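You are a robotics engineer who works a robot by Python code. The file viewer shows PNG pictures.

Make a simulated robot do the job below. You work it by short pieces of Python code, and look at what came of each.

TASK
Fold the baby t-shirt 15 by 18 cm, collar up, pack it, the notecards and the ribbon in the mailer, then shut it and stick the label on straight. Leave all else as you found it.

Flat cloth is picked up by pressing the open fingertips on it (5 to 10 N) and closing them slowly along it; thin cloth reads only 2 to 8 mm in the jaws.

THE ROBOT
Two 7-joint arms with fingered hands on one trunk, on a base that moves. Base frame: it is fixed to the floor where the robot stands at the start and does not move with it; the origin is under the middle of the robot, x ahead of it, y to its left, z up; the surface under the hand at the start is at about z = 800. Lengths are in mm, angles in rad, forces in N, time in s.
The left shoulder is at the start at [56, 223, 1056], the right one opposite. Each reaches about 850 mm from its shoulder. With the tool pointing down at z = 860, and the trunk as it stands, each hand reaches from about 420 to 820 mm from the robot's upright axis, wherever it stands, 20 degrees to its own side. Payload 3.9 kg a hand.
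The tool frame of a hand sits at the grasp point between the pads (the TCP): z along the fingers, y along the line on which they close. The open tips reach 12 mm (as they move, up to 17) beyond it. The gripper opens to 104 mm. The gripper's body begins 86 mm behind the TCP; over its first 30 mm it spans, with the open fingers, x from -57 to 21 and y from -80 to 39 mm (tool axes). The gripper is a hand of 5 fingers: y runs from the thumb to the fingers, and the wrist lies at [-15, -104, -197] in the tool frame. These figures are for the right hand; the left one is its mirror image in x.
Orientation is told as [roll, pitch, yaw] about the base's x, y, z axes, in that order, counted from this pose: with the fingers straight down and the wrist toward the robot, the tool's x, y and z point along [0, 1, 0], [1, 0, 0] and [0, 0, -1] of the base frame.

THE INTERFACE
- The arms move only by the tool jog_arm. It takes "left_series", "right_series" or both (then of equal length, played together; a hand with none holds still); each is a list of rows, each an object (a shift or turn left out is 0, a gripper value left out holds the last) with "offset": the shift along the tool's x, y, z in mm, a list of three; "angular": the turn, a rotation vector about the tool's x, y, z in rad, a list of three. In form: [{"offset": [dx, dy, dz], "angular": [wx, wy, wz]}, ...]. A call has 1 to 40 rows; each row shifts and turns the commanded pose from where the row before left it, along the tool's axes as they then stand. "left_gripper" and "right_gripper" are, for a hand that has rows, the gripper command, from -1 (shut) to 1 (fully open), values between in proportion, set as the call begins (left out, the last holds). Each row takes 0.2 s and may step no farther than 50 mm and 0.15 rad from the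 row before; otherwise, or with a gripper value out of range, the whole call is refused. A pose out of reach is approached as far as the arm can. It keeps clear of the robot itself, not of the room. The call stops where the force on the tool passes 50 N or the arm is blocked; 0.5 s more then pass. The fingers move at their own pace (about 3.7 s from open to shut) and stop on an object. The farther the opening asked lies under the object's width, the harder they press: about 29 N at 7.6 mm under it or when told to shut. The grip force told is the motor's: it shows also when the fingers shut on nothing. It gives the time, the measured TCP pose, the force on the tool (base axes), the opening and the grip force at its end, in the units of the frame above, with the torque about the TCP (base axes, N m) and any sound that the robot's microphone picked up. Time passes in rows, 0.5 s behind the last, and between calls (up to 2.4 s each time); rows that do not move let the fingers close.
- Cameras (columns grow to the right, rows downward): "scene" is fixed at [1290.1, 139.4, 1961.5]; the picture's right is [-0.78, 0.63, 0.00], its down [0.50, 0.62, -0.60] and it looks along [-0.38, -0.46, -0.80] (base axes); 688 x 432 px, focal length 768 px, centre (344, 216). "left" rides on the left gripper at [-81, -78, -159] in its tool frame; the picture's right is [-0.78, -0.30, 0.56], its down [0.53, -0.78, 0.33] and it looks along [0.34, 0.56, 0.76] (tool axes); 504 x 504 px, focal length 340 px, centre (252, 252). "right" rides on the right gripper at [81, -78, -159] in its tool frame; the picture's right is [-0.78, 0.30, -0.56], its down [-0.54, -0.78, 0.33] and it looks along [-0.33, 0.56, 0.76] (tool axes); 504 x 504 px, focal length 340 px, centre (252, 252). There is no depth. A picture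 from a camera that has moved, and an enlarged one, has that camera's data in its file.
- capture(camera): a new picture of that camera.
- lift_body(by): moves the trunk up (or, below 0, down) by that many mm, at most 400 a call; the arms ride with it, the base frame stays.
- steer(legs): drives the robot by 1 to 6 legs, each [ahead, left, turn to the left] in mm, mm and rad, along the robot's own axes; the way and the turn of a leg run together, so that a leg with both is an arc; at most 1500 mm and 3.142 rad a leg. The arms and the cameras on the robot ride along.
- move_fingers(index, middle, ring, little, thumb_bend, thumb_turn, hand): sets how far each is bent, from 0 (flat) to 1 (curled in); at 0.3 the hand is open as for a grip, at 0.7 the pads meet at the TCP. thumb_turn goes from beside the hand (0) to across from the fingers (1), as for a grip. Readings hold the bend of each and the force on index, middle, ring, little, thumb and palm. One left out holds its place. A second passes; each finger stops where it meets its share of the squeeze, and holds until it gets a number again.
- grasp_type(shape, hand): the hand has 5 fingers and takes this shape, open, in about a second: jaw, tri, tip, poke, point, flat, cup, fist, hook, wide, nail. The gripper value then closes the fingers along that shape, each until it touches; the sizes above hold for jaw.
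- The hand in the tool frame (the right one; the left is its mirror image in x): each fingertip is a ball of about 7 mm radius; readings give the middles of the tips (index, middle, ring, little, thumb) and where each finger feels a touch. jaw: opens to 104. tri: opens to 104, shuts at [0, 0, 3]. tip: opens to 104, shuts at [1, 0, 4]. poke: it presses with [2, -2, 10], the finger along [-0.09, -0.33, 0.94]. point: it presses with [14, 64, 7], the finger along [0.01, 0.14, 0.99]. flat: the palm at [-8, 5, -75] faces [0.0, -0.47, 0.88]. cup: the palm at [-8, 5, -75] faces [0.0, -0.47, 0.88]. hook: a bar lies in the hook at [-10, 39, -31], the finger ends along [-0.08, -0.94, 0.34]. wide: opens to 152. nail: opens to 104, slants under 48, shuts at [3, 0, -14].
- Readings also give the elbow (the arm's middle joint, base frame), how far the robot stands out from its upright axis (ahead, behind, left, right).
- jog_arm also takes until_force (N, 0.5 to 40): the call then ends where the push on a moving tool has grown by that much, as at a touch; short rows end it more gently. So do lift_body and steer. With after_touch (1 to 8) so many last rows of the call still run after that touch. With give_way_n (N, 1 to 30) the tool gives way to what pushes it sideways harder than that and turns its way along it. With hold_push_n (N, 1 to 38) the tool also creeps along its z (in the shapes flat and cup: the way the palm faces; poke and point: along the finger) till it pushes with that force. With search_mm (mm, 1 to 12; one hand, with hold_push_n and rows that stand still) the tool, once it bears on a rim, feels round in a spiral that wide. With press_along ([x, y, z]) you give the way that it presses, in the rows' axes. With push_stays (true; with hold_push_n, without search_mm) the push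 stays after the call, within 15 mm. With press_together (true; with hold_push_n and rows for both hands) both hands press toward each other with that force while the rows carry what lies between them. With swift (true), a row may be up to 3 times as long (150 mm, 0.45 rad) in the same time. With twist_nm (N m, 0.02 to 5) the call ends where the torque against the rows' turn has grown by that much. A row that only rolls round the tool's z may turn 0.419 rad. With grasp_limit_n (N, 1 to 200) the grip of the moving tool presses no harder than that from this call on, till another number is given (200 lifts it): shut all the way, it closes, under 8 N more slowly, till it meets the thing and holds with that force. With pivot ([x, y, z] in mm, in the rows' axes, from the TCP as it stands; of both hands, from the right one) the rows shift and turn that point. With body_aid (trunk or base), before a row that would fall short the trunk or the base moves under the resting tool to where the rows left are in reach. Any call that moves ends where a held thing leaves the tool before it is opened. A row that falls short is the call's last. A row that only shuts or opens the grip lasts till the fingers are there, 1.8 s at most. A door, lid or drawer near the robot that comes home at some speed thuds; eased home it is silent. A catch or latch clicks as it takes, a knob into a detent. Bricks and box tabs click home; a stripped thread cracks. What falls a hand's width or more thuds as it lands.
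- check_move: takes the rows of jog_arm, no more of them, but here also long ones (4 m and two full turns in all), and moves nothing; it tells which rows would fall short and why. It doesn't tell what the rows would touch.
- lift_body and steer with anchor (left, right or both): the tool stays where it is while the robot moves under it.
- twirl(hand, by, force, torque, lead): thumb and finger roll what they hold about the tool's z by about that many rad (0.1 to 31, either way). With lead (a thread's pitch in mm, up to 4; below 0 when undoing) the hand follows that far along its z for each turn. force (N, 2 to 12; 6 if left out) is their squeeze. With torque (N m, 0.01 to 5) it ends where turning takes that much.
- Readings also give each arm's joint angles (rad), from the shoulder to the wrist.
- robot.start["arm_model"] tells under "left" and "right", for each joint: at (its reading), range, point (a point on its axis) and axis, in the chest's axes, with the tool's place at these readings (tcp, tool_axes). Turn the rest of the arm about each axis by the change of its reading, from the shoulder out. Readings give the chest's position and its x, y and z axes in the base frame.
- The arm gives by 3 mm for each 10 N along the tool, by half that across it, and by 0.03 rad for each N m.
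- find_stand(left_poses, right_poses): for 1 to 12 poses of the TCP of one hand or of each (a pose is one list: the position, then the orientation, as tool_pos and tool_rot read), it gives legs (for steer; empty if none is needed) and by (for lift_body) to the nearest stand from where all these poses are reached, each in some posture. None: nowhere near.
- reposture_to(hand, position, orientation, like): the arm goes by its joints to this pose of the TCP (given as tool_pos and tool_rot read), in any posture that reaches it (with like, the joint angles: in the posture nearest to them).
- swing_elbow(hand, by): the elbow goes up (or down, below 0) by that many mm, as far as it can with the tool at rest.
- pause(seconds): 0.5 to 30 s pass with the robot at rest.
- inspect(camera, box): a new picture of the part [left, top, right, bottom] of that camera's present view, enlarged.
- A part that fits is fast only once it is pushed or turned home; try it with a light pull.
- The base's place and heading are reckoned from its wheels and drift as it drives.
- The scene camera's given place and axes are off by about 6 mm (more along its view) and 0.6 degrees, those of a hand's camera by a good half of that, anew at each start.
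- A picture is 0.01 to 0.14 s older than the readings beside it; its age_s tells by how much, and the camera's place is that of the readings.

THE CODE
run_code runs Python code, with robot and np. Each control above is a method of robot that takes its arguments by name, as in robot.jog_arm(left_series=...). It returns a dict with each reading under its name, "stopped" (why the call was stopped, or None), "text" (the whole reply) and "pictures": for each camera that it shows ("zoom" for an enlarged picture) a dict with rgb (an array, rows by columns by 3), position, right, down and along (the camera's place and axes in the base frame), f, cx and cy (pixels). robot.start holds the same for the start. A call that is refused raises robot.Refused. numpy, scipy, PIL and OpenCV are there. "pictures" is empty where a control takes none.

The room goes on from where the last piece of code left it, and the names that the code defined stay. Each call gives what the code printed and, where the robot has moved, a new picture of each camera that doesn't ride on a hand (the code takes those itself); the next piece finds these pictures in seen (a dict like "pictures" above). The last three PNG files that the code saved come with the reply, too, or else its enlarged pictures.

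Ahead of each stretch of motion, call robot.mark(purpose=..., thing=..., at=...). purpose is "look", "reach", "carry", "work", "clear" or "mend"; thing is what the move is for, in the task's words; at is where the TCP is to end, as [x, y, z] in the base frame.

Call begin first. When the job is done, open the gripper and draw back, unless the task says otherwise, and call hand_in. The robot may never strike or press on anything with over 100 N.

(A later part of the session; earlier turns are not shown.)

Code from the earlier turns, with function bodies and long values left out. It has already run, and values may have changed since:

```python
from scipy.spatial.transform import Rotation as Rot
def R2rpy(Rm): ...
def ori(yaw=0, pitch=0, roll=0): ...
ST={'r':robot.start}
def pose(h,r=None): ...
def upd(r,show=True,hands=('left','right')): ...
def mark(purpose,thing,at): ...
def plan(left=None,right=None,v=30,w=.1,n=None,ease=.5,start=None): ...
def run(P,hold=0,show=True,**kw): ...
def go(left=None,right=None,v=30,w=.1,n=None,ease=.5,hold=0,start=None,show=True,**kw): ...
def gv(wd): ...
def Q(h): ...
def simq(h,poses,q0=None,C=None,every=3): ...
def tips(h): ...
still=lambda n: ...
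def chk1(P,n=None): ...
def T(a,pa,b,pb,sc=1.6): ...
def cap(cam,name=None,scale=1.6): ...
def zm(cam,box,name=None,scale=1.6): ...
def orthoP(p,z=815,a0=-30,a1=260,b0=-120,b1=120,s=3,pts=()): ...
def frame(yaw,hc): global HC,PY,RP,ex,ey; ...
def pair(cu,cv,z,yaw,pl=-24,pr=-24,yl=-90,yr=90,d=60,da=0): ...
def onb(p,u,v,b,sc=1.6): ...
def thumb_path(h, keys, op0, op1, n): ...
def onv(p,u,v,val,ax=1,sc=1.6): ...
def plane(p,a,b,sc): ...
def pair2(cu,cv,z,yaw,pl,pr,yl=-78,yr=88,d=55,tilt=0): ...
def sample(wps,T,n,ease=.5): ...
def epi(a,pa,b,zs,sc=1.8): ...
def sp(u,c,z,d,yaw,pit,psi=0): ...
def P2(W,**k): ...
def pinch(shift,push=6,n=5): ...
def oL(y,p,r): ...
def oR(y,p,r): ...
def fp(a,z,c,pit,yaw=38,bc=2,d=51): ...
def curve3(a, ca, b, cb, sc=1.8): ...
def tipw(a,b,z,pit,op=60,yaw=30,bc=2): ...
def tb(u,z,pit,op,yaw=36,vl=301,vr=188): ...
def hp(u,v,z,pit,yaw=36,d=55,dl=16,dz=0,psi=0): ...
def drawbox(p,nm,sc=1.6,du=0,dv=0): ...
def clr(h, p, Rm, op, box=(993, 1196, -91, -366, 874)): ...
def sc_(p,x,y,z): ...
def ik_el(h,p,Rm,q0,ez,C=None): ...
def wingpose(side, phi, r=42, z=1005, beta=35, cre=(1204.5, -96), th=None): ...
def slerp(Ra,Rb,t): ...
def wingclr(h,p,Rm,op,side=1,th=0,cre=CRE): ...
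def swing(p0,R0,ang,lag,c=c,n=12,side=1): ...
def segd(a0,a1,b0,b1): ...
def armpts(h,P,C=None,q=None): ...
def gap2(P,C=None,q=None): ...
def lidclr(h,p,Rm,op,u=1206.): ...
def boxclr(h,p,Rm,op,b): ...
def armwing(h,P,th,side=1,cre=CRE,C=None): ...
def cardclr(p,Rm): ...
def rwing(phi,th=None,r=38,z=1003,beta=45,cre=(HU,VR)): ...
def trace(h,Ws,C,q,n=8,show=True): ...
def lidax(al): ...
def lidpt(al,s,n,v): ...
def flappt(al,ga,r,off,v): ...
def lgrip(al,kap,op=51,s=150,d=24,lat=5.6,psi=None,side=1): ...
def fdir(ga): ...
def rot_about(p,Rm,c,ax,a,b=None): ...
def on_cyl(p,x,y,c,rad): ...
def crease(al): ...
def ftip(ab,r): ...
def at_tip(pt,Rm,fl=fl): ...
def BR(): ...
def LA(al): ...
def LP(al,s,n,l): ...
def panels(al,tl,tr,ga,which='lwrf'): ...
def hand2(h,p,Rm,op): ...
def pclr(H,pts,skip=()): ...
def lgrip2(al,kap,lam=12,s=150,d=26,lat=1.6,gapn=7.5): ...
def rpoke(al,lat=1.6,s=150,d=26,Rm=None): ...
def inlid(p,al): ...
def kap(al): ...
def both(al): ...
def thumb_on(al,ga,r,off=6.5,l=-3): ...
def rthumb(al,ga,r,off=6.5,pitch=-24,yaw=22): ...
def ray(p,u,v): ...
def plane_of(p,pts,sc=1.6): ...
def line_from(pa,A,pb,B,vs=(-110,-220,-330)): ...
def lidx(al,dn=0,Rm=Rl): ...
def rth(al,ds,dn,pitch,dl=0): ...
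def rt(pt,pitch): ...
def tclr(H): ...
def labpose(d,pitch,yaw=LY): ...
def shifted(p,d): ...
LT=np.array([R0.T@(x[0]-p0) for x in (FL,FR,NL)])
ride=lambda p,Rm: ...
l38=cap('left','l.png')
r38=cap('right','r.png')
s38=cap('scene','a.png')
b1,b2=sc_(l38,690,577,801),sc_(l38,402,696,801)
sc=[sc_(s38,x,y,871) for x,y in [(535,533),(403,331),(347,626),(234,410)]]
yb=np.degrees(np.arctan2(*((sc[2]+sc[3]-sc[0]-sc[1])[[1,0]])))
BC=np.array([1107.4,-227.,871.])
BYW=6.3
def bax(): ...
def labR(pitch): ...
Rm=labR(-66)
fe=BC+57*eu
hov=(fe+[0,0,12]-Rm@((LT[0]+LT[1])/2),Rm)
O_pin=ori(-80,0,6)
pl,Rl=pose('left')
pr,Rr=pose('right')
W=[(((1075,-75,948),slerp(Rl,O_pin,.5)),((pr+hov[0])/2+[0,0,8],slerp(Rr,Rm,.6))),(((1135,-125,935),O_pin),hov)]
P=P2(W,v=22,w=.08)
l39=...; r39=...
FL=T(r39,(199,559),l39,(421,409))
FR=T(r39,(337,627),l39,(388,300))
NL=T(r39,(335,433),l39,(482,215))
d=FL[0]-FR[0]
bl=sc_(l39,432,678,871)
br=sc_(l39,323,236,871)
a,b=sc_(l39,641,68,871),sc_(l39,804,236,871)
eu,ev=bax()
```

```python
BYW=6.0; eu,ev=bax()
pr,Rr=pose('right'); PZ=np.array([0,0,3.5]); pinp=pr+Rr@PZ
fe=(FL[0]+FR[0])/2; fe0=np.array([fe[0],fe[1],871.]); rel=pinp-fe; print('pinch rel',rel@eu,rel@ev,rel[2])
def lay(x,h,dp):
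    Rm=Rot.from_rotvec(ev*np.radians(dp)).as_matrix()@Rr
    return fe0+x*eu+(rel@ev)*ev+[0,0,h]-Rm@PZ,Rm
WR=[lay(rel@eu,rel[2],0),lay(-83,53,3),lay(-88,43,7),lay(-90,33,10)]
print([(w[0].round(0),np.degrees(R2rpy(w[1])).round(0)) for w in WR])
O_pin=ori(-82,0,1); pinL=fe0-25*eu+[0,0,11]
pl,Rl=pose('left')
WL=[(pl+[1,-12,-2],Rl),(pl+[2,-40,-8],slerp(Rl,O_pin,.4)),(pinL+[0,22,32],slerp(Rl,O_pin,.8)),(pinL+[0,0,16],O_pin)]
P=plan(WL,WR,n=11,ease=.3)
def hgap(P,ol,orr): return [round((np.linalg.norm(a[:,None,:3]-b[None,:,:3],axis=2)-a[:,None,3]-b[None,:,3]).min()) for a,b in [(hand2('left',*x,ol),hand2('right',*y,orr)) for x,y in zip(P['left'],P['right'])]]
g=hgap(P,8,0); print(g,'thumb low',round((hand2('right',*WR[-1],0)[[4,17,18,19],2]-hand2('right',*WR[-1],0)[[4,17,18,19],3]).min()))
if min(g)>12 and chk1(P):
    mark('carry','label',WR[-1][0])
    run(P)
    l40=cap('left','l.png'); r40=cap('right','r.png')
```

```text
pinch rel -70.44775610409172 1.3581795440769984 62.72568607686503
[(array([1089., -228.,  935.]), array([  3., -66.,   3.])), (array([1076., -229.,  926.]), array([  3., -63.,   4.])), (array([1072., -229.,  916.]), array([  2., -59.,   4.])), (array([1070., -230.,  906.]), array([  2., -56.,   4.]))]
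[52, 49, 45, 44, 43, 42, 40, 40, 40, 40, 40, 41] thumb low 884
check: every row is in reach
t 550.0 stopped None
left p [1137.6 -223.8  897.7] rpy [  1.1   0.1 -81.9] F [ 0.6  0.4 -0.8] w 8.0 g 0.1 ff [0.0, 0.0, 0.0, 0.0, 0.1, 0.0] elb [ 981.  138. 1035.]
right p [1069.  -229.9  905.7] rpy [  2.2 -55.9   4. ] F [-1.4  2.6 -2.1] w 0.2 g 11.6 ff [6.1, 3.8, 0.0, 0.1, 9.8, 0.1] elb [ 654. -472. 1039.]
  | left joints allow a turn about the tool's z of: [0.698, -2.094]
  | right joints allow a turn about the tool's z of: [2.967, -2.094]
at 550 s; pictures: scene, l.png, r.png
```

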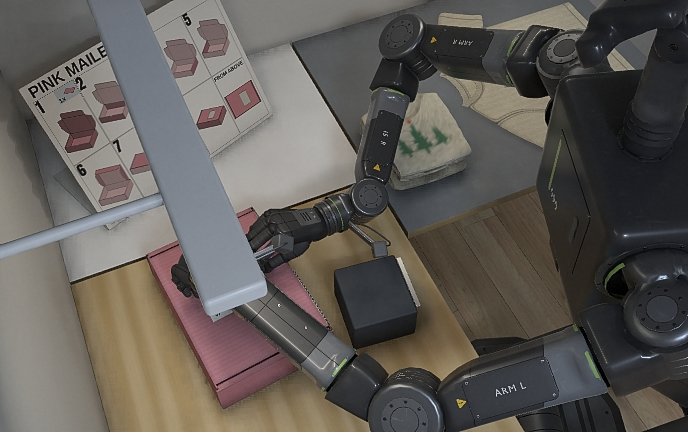

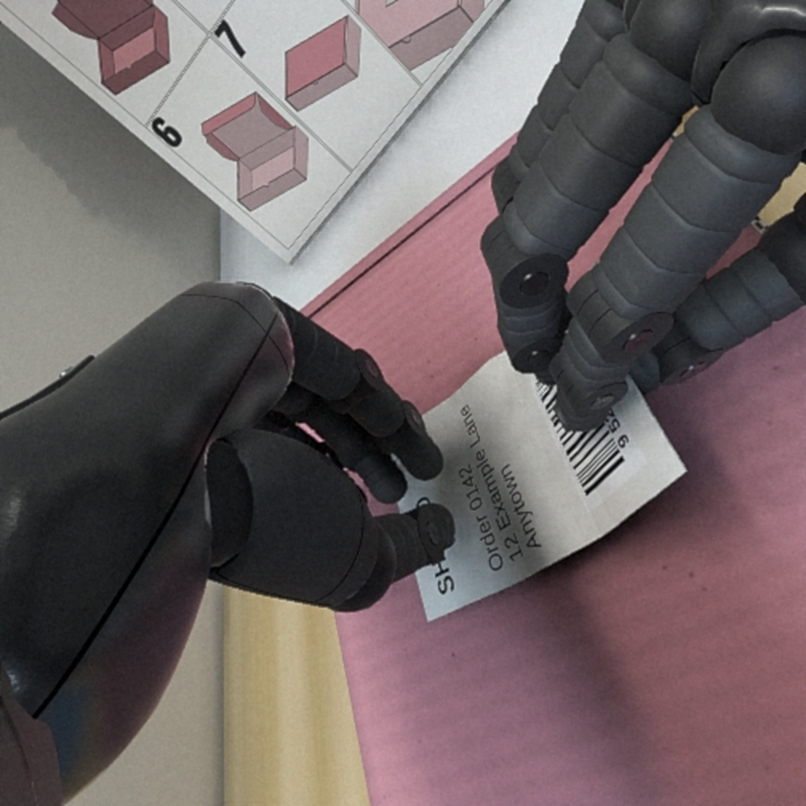

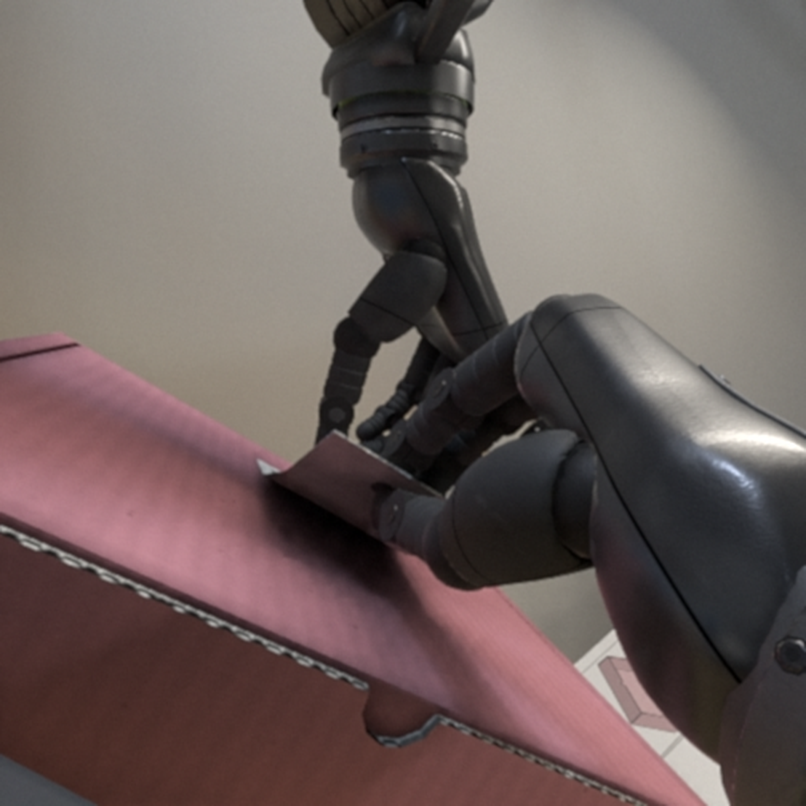

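```python
a,b=sc_(l40,428,620,871.5),sc_(l40,515,583,871.5); print('FL',((a-BC)@eu).round(1),((a-BC)@ev).round(1),'left edge yaw',np.degrees(np.arctan2(*(a-b)[[1,0]])).round(1))
c=sc_(l40,399,500,871.5); print('far edge yaw',np.degrees(np.arctan2(c[0]-a[0],a[1]-c[1])).round(1))
a,b=sc_(l40,337,615,871),sc_(l40,372,802,871); print('back edge',((a-BC)@eu).round(1),np.degrees(np.arctan2(a[0]-b[0],b[1]-a[1])).round(1))
a,b=sc_(l40,306,305,871),sc_(l40,512,146,871); print('right gap',((a-BC)@ev).round(1),np.degrees(np.arctan2(*(a-b)[[1,0]])).round(1))
print('NL',T(r40,(335,432),l40,(686,472)))
```

```text
FL 56.3 32.3 left edge yaw 4.6
far edge yaw 3.6
back edge 97.8 4.5
right gap -148.8 3.4
NL (array([1056.98, -195.97,  913.65]), [np.float64(0.3054460967765904), np.float64(0.30544609677658124)])
at 550 s; pictures: none, as the robot has not moved
```

```python
mark('work','label (press it on)',pinL)
pl,Rl=pose('left')
go(left=[(pl+[0,0,-10],Rl)],n=2,ease=0)
upd(robot.jog_arm(left_series=still(4),hold_push_n=5,push_stays=True))
print(tips('left').round(1))
l41=cap('left','l.png'); r41=cap('right','r.png')
```

```text
t 550.8 stopped None
left p [1137.7 -223.1  888.2] rpy [  1.1   0.  -81.9] F [ 0.9  0.2 -0.7] w 8.0 g 0.1 ff [0.0, 0.0, 0.0, 0.0, 0.0, 0.1] elb [ 980.  138. 1030.]
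  | left joints allow a turn about the tool's z of: [0.524, -2.094]
t 552.0 stopped None
left p [1137.2 -223.6  883.7] rpy [  0.9   0.1 -82. ] F [1.  0.5 6.3] w 9.0 g 0.1 ff [1.2, 0.0, 0.1, 0.0, 5.7, 0.1] elb [ 978.  137. 1029.]
right p [1068.8 -229.6  905.7] rpy [  2.1 -55.9   4. ] F [-1.7  2.3 -2. ] w 0.2 g 12.4 ff [5.9, 3.9, 0.1, 0.0, 9.9, 0.1] elb [ 654. -472. 1039.]
  | left joints allow a turn about the tool's z of: [0.698, -2.094]
[[1132.6 -234.6  879.8]
 [1149.9 -233.2  879.7]
 [1165.6 -232.   883.8]
 [1180.3 -231.5  895.9]
 [1135.5 -213.   881.1]]
at 552 s; pictures: scene, l.png, r.png
```

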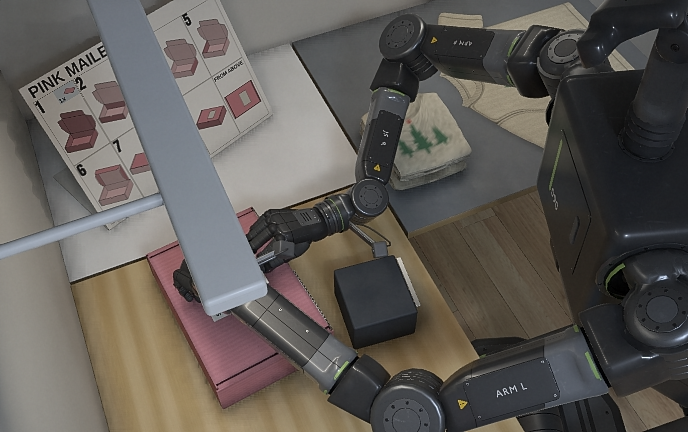

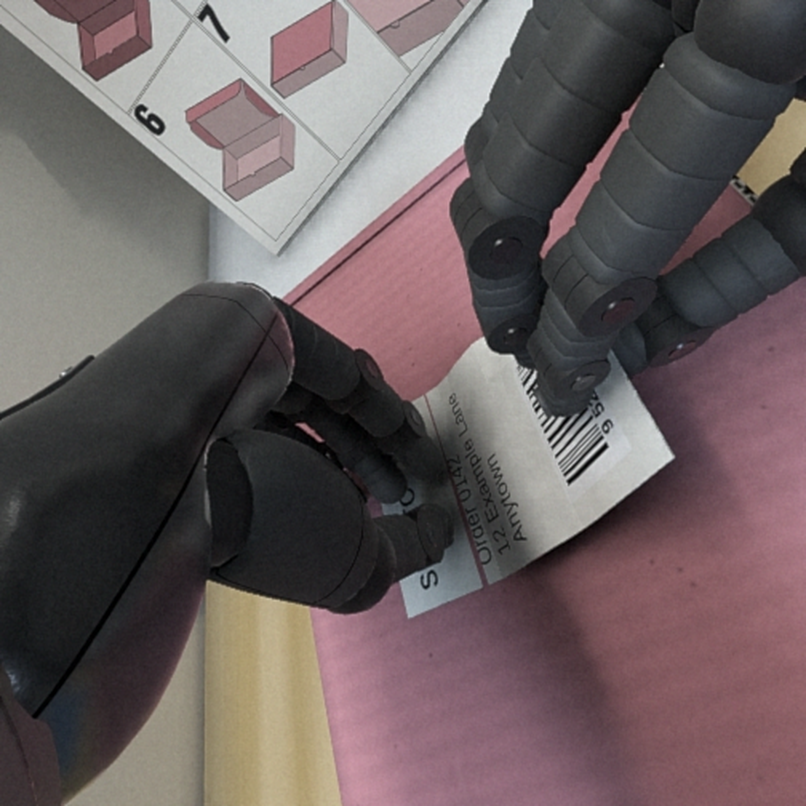

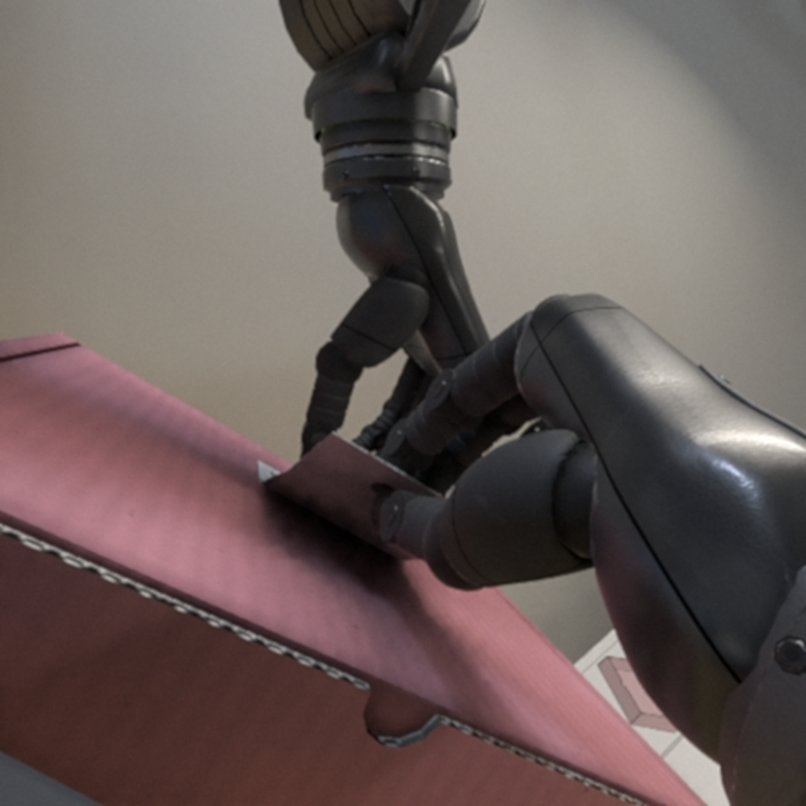

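```python
pr,Rr=pose('right')
O_h=ori(20,-32); th_=BC-70*eu-110*ev+[0,0,7.5+7]; hold_=(th_-O_h@np.array([0,-14.5,3]),O_h)
b1=(pr-42*eu+[0,0,3],Rr)
P={'right':[(pr,Rr)]*3+plan(right=[(pr-16*eu+[0,0,1],Rr),b1,((1030,-290,918),slerp(Rr,O_h,.6)),hold_],v=18,w=.08)['right'][1:]}
H=[hand2('right',p,Rm,14) for p,Rm in P['right']]; print(len(H),[round((h[:,2]-h[:,3])[:-3].min()) for h in H],gap2(P).min(),[round(boxclr('right',p,Rm,14,(836,962,-200,-65,801,875))) for p,Rm in P['right']])
if chk1(P):
    mark('clear','label (let go; then steady the mailer)',hold_[0])
    run(P,right_gripper=gv(14))
    upd(ST['r'],hands=('left',)); print(tips('right').round(1),Q('right'))
    l42=cap('left','l.png'); r42=cap('right','r.png')
```

```text
13 [882, 882, 882, 882, 883, 885, 891, 896, 899, 897, 891, 884, 878] 26 [30, 30, 30, 32, 33, 37, 53, 72, 95, 111, 123, 132, 138]
check: every row is in reach
t 555.7 stopped None
right p [1059.4 -340.2  895.2] rpy [  0.2 -32.2  19.8] F [-2.1  1.9 -0.9] w 15.0 g 0.0 ff [0.0, 0.0, 0.1, 0.0, 0.6, 0.1] elb [ 617. -509. 1123.]
  | right joints allow a turn about the tool's z of: [2.967, -5.061]
t 555.7 stopped None
left p [1137.  -223.9  883.1] rpy [  0.8   0.1 -82. ] F [1.3 0.1 4.6] w 9.8 g 0.0 ff [2.6, 0.0, 0.1, 0.0, 2.8, 0.1] elb [ 978.  137. 1029.]
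  | right joints allow a turn about the tool's z of: [2.967, -5.061]
[[1070.1 -329.8  898.9]
 [1077.  -346.1  899.1]
 [1080.2 -361.6  902.6]
 [1081.4 -377.4  914.2]
 [1047.9 -342.8  884.7]] [ 1.45  0.98 -1.83  1.7  -0.55 -0.05  1.98]
at 556 s; pictures: scene, l.png, r.png
```

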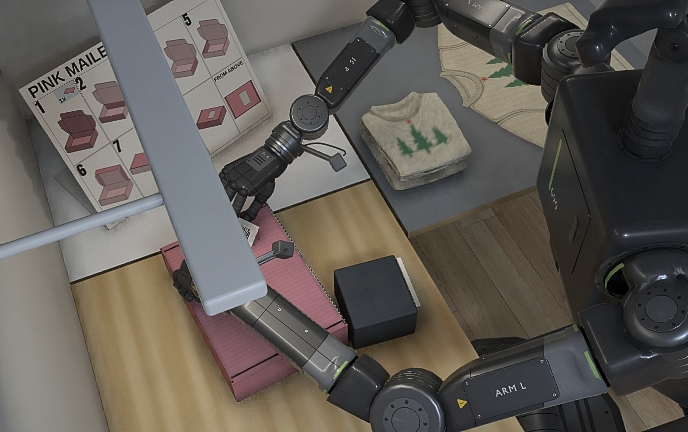

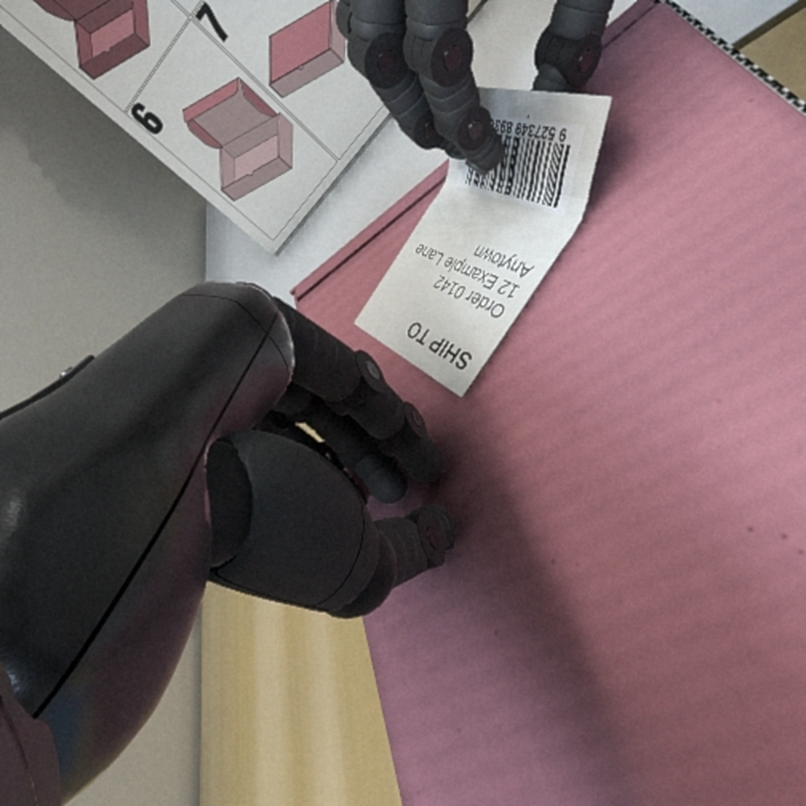

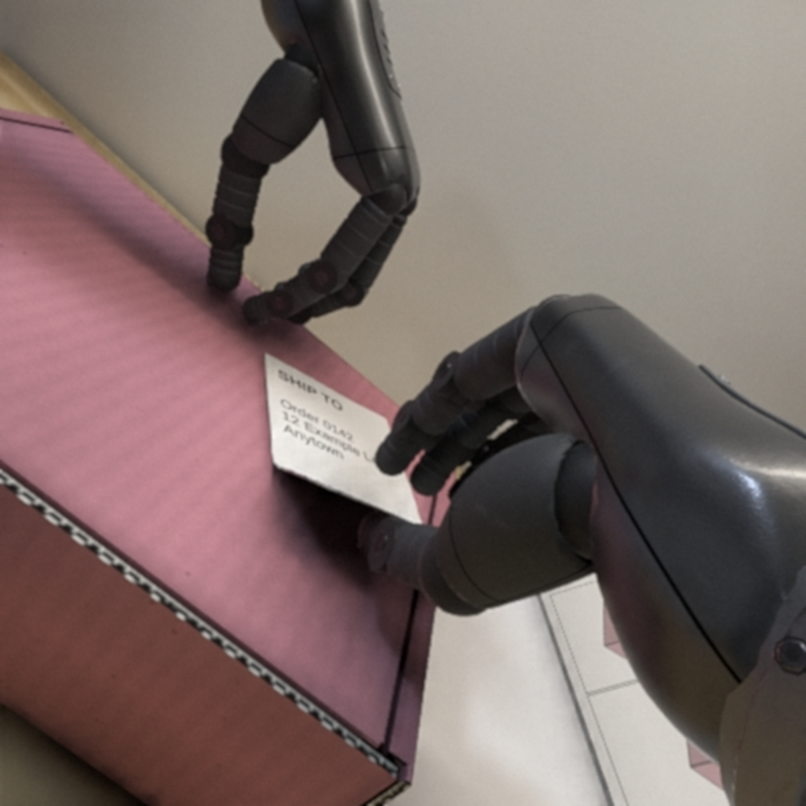

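```python
zl=zm('left',[270,10,400,140],'l.png'); zr=zm('right',[160,260,290,390],'r.png'); zs=zm('scene',[280,230,440,370],'a.png')
print(ST['r']['text'])
```

```text
clock: 555.7
left_tool_pos: [1040.2, -510.8, 883.1]
left_tool_rot: [0.014, 0.002, -1.693]
left_contact_force: [1.3, -0.2, 4.6]
left_still pressing with: 5
left_ft_torque: [-0.07, 0.15, -0.06]
left_grip_width: 9.8
left_grip_force: 0.0
left_shape: jaw
left_bend: [0.67, 0.67, 0.67, 0.67, 0.66, 1.0]
left_finger forces: [2.6, 0.0, 0.1, 0.0, 2.8, 0.1]
left_fingertips: [[-6.2, 10.3, 3.8], [11.2, 11.3, 4.2], [26.9, 12.3, 0.3], [41.8, 13.8, -11.6], [0.1, -12.4, 3.0]]
left_touch: [[-10.0, 10.7, 11.8], -, -, -, [-2.6, -15.6, 12.0]]
left_joint angles: [1.159, 0.129, -0.925, 1.063, 1.094, -1.18, -0.382]
left_elbow: [980.0, -121.0, 1029.0]
right_tool_pos: [935.1, -603.0, 895.2]
right_tool_rot: [0.003, -0.562, 0.084]
right_contact_force: [-1.5, 2.4, -0.9]
right_ft_torque: [-0.1, -0.29, -0.27]
right_grip_width: 15.0
right_grip_force: 0.0
right_shape: jaw
right_bend: [0.66, 0.65, 0.65, 0.64, 0.64, 1.0]
right_finger forces: [0.0, 0.0, 0.1, 0.0, 0.6, 0.1]
right_fingertips: [[6.1, 13.5, 4.2], [-11.5, 14.4, 4.4], [-27.2, 14.4, 0.2], [-42.4, 17.0, -11.9], [1.5, -15.5, 2.7]]
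right_touch: [-, -, -, -, [0.8, -10.0, -2.9]]
right_joint angles: [1.445, 0.976, -1.827, 1.7, -0.546, -0.047, 1.977]
right_elbow: [464.0, -651.0, 1123.0]
right joints allow a turn about the tool's z of: [2.967, -5.061]
trunk travel left (down, up): [-279.0, 113.0]
robot x, y, heading: [574.6, -131.1, -0.632]
stands out: [670.0, 380.0, 330.0, 560.0]
chest position: [560.1, -123.6, 1164.0]
chest axes: [[0.8051, -0.5911, -0.0485], [0.5919, 0.806, 0.0013], [0.0383, -0.0297, 0.9988]]
at 556 s; pictures: l.png, r.png, a.png
```

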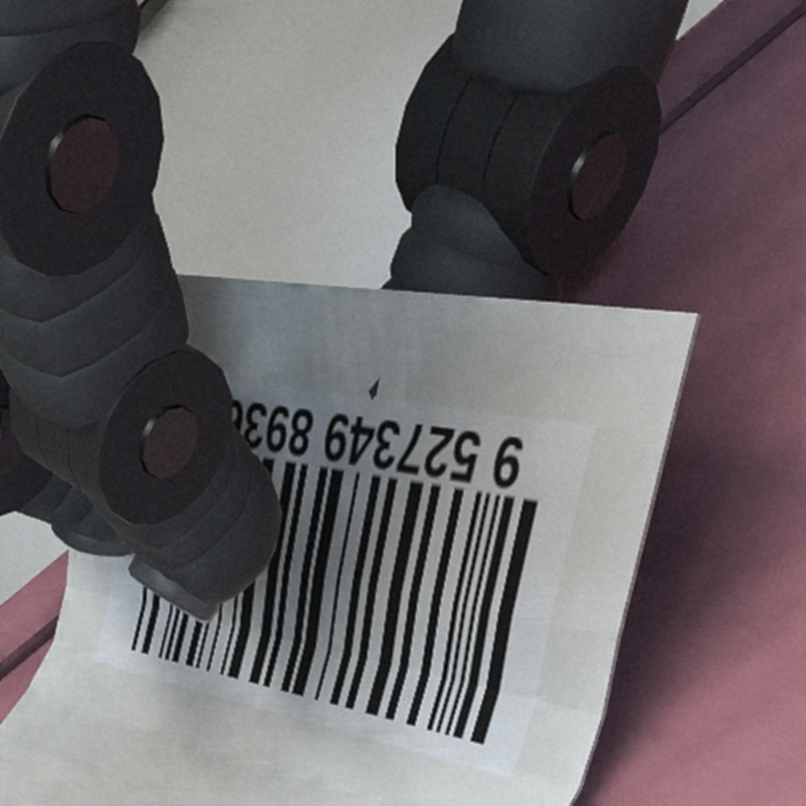

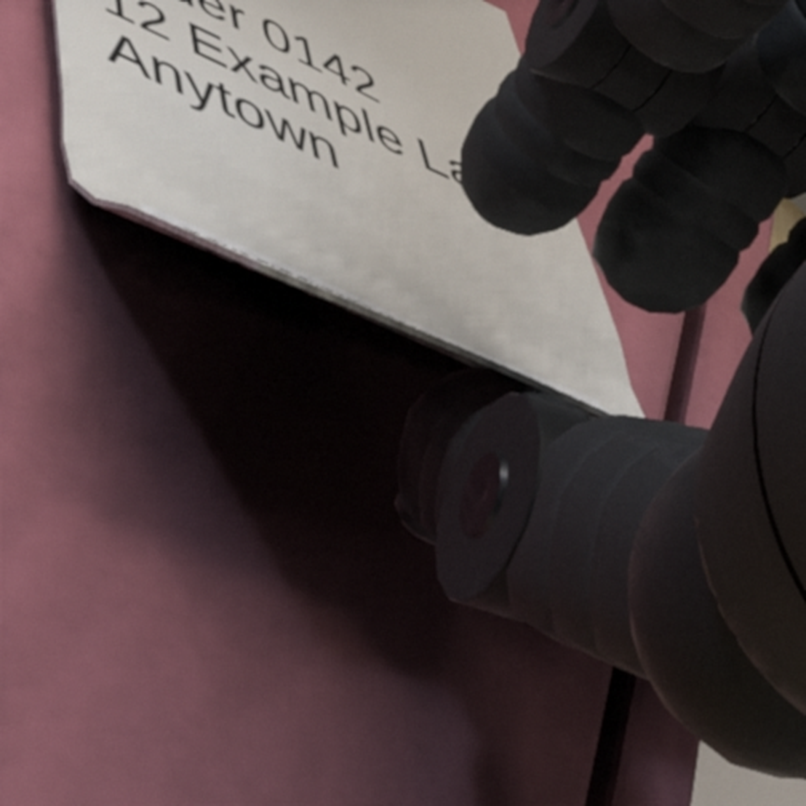

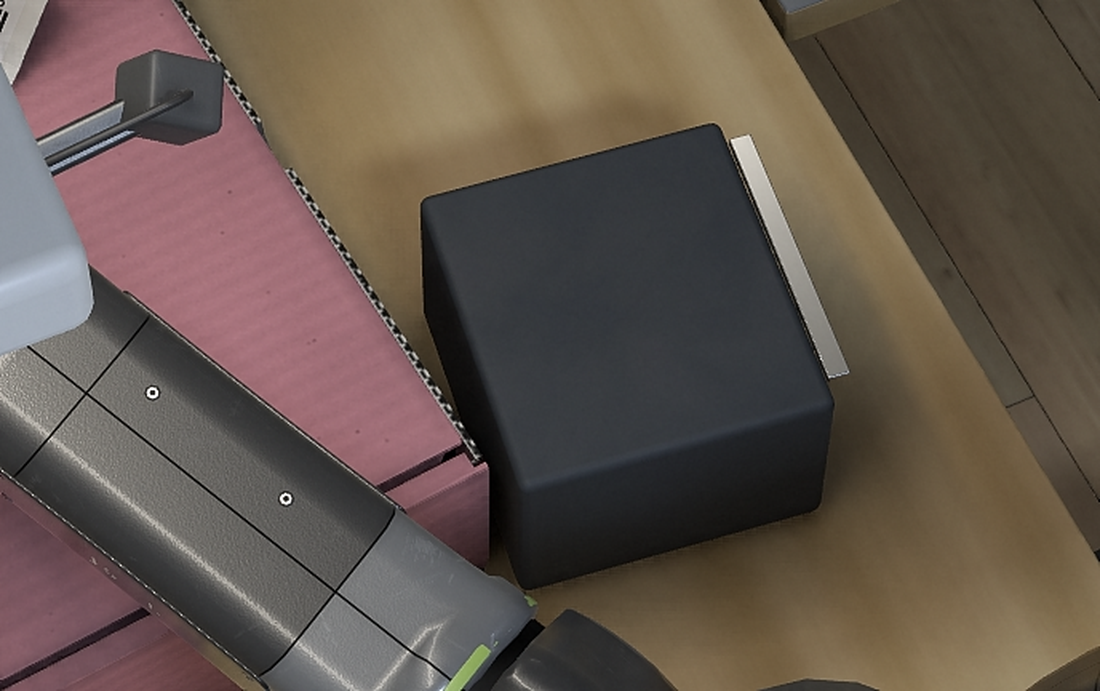

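```python
FL=T(r42,(265,352),l42,(462,396)); FR=T(r42,(386,418),l42,(355,323)); NL=T(r42,(273,465),l42,(611,97)); print(FL,FR,NL)
d=FL[0]-FR[0]; print('far edge',np.linalg.norm(d),np.degrees(np.arctan2(-d[0],d[1])),'long',np.degrees(np.arctan2(*(FL[0]-NL[0])[[1,0]])),np.linalg.norm(FL[0]-NL[0]))
print('box BR',T(r42,(437,497),l42,(292,292)),sc_(l42,292,292,873).round(1),'FR',sc_(l42,657,1,873).round(1),sc_(r42,413,783,873).round(1),'BL',sc_(r42,60,119,873).round(1))
print('front',sc_(r42,3,477,873).round(1),sc_(r42,395,768,873).round(1),'back',sc_(l42,365,618,873).round(1),sc_(l42,402,802,873).round(1))
s42=cap('scene','a.png')
sc=[sc_(s42,x,y,872) for x,y in [(557,516),(425,327),(372,601),(257,397)]]; print([x.round(1) for x in sc],np.mean(sc,0))
pr,Rr=pose('right'); print('touch',(pr+Rr@np.array([.8,-10,-2.9])).round(1),tips('right')[4].round(1))
```

```text
(array([1114.87, -256.53,  875.14]), [np.float64(0.06427782754788838), np.float64(0.06427782754814104)]) (array([1156.82, -318.65,  873.3 ]), [np.float64(0.3013519922623683), np.float64(0.30135199226234505)]) (array([1025.04, -306.88,  899.38]), [np.float64(7.074590180080356), np.float64(7.0745901800803646)])
far edge 74.98489328777177 34.02710510632377 long 29.2724983596664 105.79140173130823
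box BR (array([1206.94, -382.1 ,  844.82]), [np.float64(9.661612905190971), np.float64(9.661612905191188)]) [1192. -362.  873.] FR [ 994. -376.  873.] [ 991. -385.  873.] BL [1165.  -77.  873.]
front [ 979. -261.  873.] [ 991. -378.  873.] back [1175. -193.  873.] [1171. -138.  873.]
[array([961., -76., 872.]), array([ 998., -355.,  872.]), array([1160.,  -64.,  872.]), array([1196., -339.,  872.])] [1078.75 -208.5   872.  ]
touch [1049.7 -342.9  892.3] [1047.9 -342.8  884.7]
at 556 s; pictures: a.png
```

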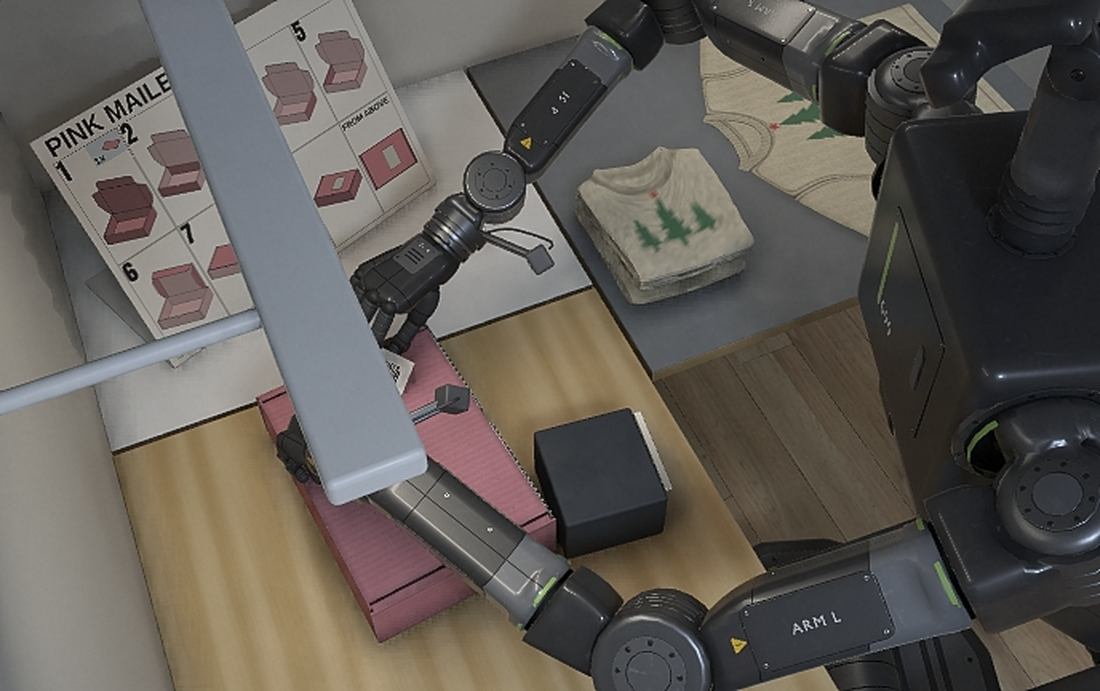

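```python
print(LT, BC, BYW)
pl=cap('left','l.png'); pr=cap('right','r.png'); ps=cap('scene','a.png')
print(pose('left'),pose('right')); print(tips('right'))
```

```text
[[ 34.89 -30.28  96.76]
 [-40.34 -28.72  96.4 ]
 [ 36.12   0.72 -10.34]] [1107.4 -227.   871. ] 6.0
(array([1137.01, -223.94,  883.1 ]), array([[ 0.99,  0.14,  0.01],
       [ 0.14, -0.99,  0.  ],
       [ 0.01, -0.  , -1.  ]])) (array([1059.37, -340.22,  895.2 ]), array([[-0.34,  0.8 ,  0.5 ],
       [ 0.94,  0.29,  0.18],
       [ 0.  ,  0.53, -0.85]]))
[[1070.14 -329.84  898.86]
 [1076.96 -346.09  899.12]
 [1080.2  -361.62  902.64]
 [1081.4  -377.39  914.22]
 [1047.87 -342.76  884.66]]
at 556 s; pictures: l.png, r.png, a.png
```

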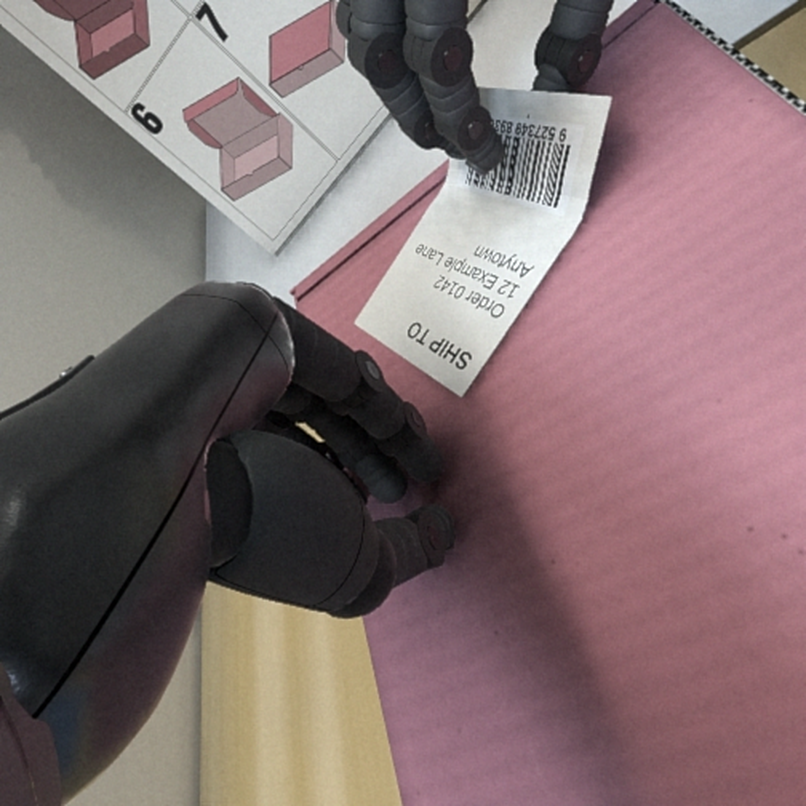

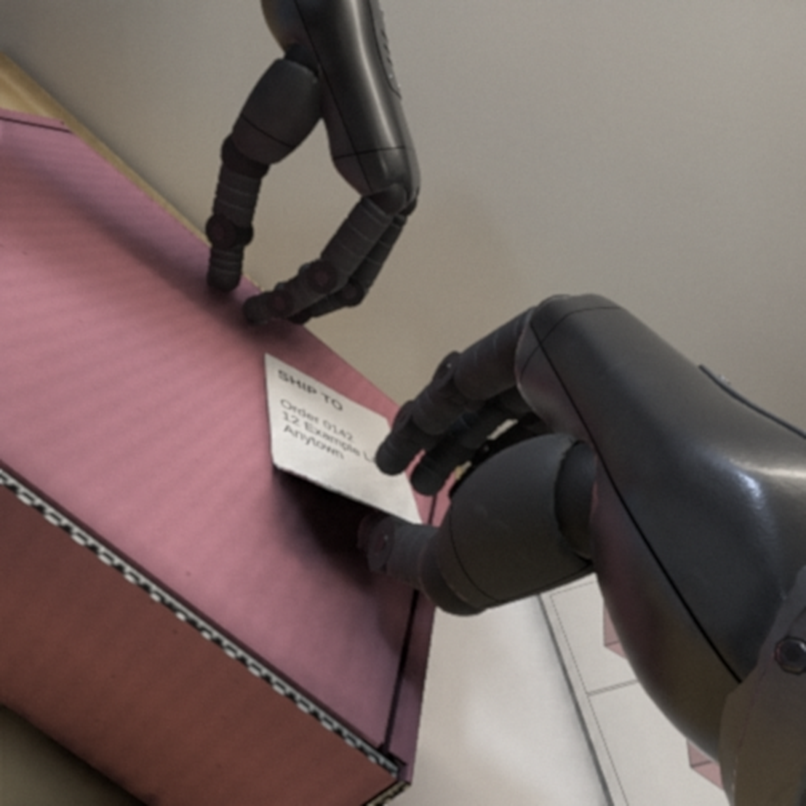

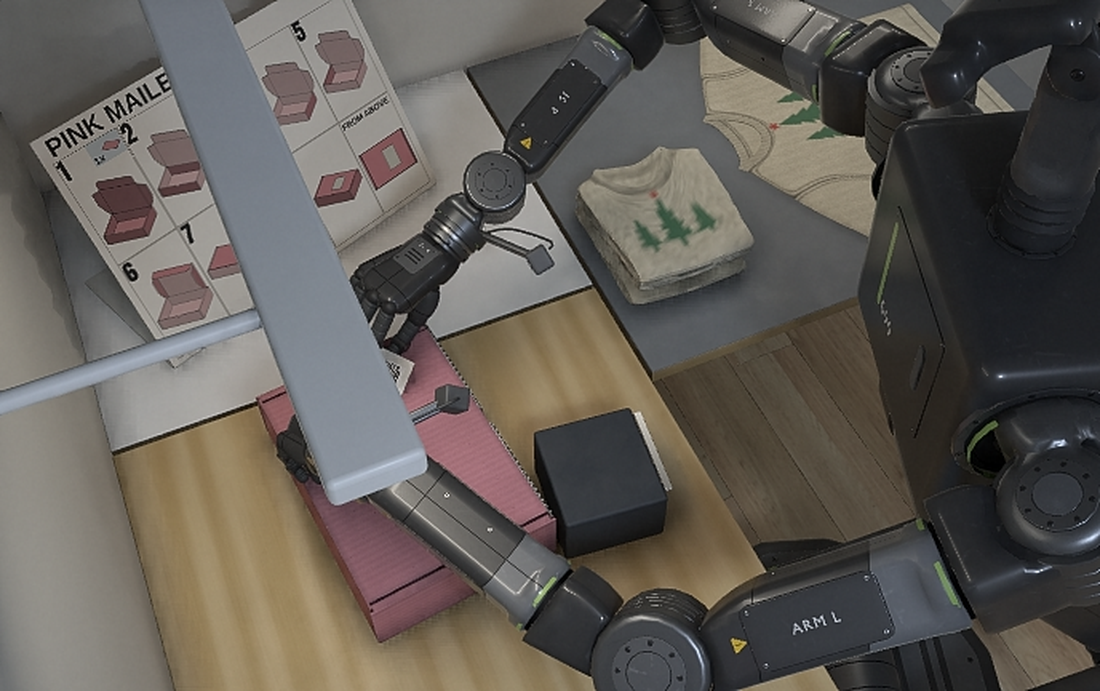

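```python
zl=zm('left',[210,30,400,260],'l.png'); zr=zm('right',[150,200,290,380],'r.png')
print(zl['rgb'].shape,zr['rgb'].shape)
for n,a,b in(('FL',(463,395),(264,354)),('NL',(611,96),(274,467)),('BL',(584,218),(272,463))):
    print(n,*[np.round(x,1) for x in T(pl,a,pr,b)])
for n,a in (('FL',(463,395)),('FR',(356,323)),('BL',(584,218)),('BR',(444,188))):
    print(n,onv(pl,*a,873,2).round(1))
print(pr['position'],pl['position'])
```

```text
(504, 504, 3) (504, 504, 3)
FL [1114.6 -257.   874.4] [0.3 0.3]
NL [1024.9 -307.5  899.2] [7.1 7.1]
BL [1051.3 -298.9  875.6] [0.2 0.2]
FL [1115.3 -258.1  873. ]
FR [1156.2 -318.2  873. ]
BL [1051.4 -301.4  873. ]
BR [1096.8 -359.2  873. ]
[ 886.2  -316.66  985.9 ] [1048.18 -159.18 1037.83]
at 556 s; pictures: l.png, r.png
```

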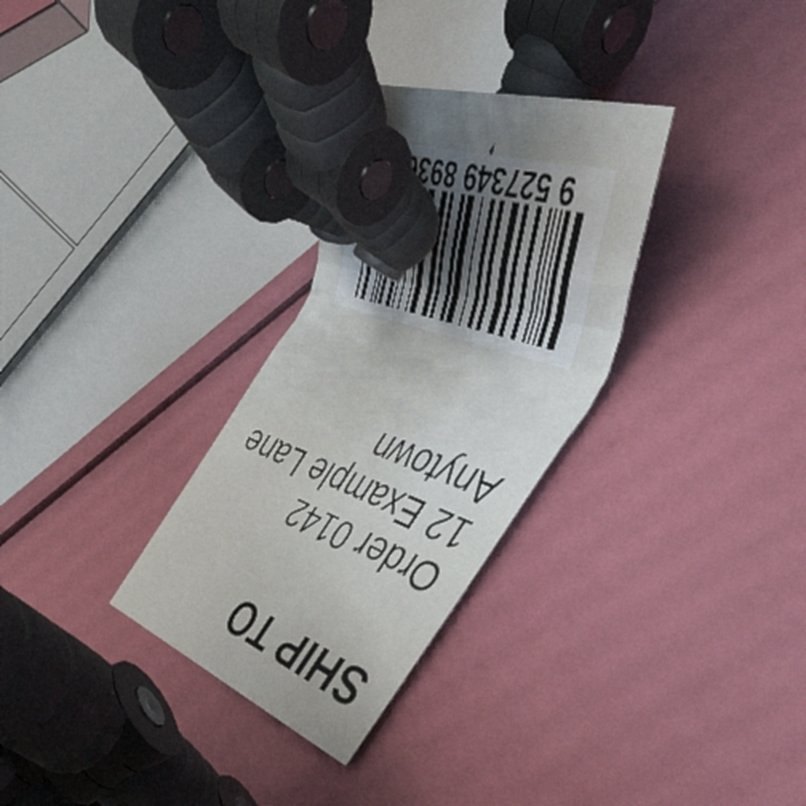

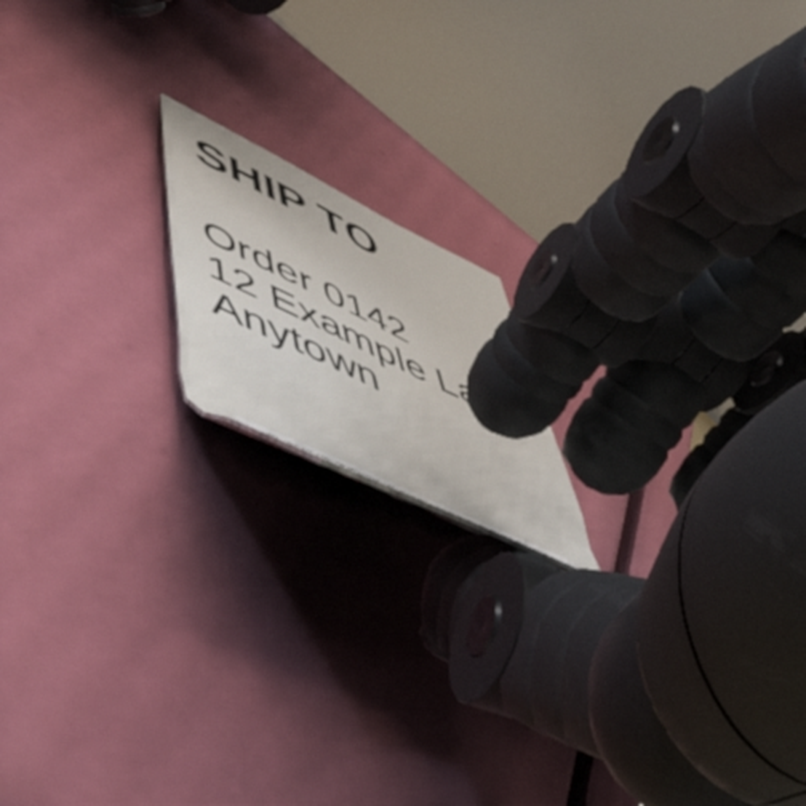

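```python
print('NL',*[np.round(x,1) for x in T(zl,(675,107),zr,(205,415))])
print('FL',*[np.round(x,1) for x in T(zl,(347,765),zr,(161,94))])
print('FR',*[np.round(x,1) for x in T(zl,(111,603),zr,(500,278))])
for px in ((435,190),(175,368),(160,345)): print('poster',onv(ps,*px,805,2).round(0))
BC=np.array([1081.,-232.,872.5])
th=tips('right')[4]
e34=np.array([np.cos(np.radians(34)),np.sin(np.radians(34)),0]); ez=np.array([0,0,1.])
RA=ori(34,-42); pA=th+3*ez+1*e34-RA@np.array([0,-14.5,3])
print(pA)
H=hand2('right',pA,RA,15); print('low',(H[:,2]-H[:,3]).round(0))
FM=np.array([1135.7,-288,873])
W=[(pA,RA),(FM-88*e34+42*ez,ori(34,-46)),(FM-76*e34+70*ez,ori(34,-52)),(FM-68*e34+98*ez,ori(34,-62))]
P=plan(right=W,v=15); chk1(P); q=simq('right',P['right'],every=1); print(gap2(P))
```

```text
NL [1025.3 -308.5  899.1] [5.9 5.9]
FL [1115.4 -256.8  874.3] [0.2 0.2]
FR [1157.5 -319.3  872.7] [0.3 0.3]
poster [ 895. -610.  805.]
poster [1271. -466.  805.]
poster [1279. -506.  805.]
[1055.97 -337.3   899.59]
low [899. 899. 902. 913. 880. 925. 952. 962. 925. 952. 962. 927. 953. 962. 932. 957. 962. 883. 891. 896. 965. 965. 907. 950. 949. 924. 940. 962.]
check: every row is in reach
right 0 [1059. -340.  895.] [ 1.43  0.98 -1.81  1.69 -0.55 -0.04  1.98] 0.0 0.0 elb [ 616. -508. 1121.] wr [ 883. -420. 1006.]
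right 1 [1058. -339.  895.] [ 1.28  0.99 -1.62  1.66 -0.57  0.06  1.9 ] 0.0 0.0 elb [ 605. -507. 1097.] wr [ 882. -430. 1000.]
right 2 [1056. -338.  896.] [ 1.11  0.99 -1.4   1.62 -0.53  0.19  1.76] 0.0 0.0 elb [ 596. -502. 1070.] wr [ 883. -442.  991.]
right 3 [1056. -337.  898.] [ 0.99  0.96 -1.24  1.54 -0.46  0.35  1.61] 0.0 0.0 elb [ 594. -495. 1048.] wr [ 887. -458.  982.]
right 4 [1058. -337.  905.] [ 0.92  0.93 -1.13  1.49 -0.4   0.45  1.51] 0.0 0.0 elb [ 594. -489. 1034.] wr [ 891. -468.  975.]
right 5 [1065. -336.  922.] [ 0.89  0.91 -1.07  1.48 -0.36  0.48  1.47] 0.0 0.0 elb [ 596. -486. 1027.] wr [ 895. -470.  978.]
right 6 [1071. -332.  937.] [ 0.87  0.89 -1.01  1.48 -0.33  0.49  1.43] 0.0 0.0 elb [ 598. -482. 1020.] wr [ 898. -467.  981.]
right 7 [1075. -329.  951.] [ 0.82  0.86 -0.94  1.47 -0.29  0.51  1.37] 0.0 0.0 elb [ 598. -476. 1009.] wr [ 900. -465.  979.]
right 8 [1078. -327.  962.] [ 0.77  0.83 -0.86  1.46 -0.26  0.54  1.31] 0.0 0.0 elb [ 599. -469.  997.] wr [ 901. -464.  975.]
right 9 [1079. -326.  971.] [ 0.75  0.8  -0.81  1.45 -0.23  0.56  1.27] 0.0 0.0 elb [ 600. -464.  989.] wr [ 903. -463.  971.]
[43 44 44 45 45 45 49 48 49 52]
at 556 s; pictures: scene
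```

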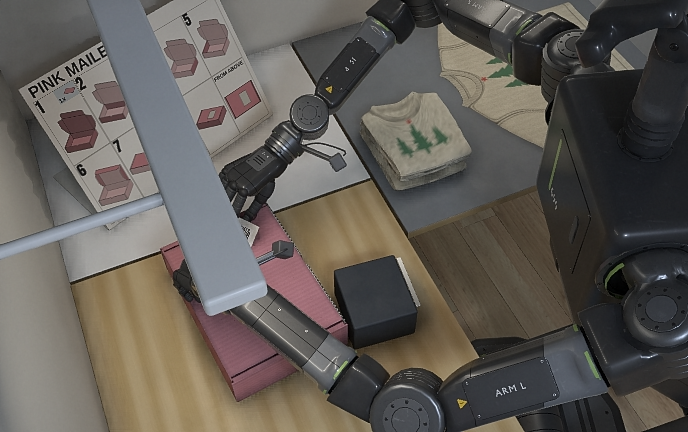

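```python
mark('mend','label',pA)
r=go(right=[(pA,RA)],v=15,w=.08,ease=.6)
r=upd(robot.jog_arm(right_series=still(4),right_gripper=-1,grasp_limit_n=10))
pl=cap('left','l.png'); pr=cap('right','r.png'); print(Q('right'))
```

```text
t 557.1 stopped None
right p [1056.2 -337.3  900. ] rpy [ -0.2 -41.8  34.4] F [-1.   2.6 -2.7] w 13.3 g 0.1 ff [0.0, 0.1, 0.0, 0.0, 0.0, 0.0] elb [ 593. -488. 1030.]
  | right joints allow a turn about the tool's z of: [3.316, -4.887]
t 559.0 stopped None
left p [1137.6 -223.8  883.3] rpy [  0.8   0.3 -81.9] F [0.3 1.7 5.4] w 7.8 g 0.1 ff [0.3, 0.1, 0.0, 0.0, 5.6, 0.0] elb [ 978.  136. 1029.]
right p [1055.9 -337.1  900.1] rpy [ -0.4 -41.8  34.5] F [-2.   1.8 -1.8] w 0.0 g 10.3 ff [3.6, 2.6, 1.8, 0.1, 7.9, 0.0] elb [ 593. -488. 1030.]
  | right joints allow a turn about the tool's z of: [3.316, -4.887]
[ 0.9   0.92 -1.09  1.5  -0.56  0.46  1.64]
at 559 s; pictures: scene, l.png, r.png
```

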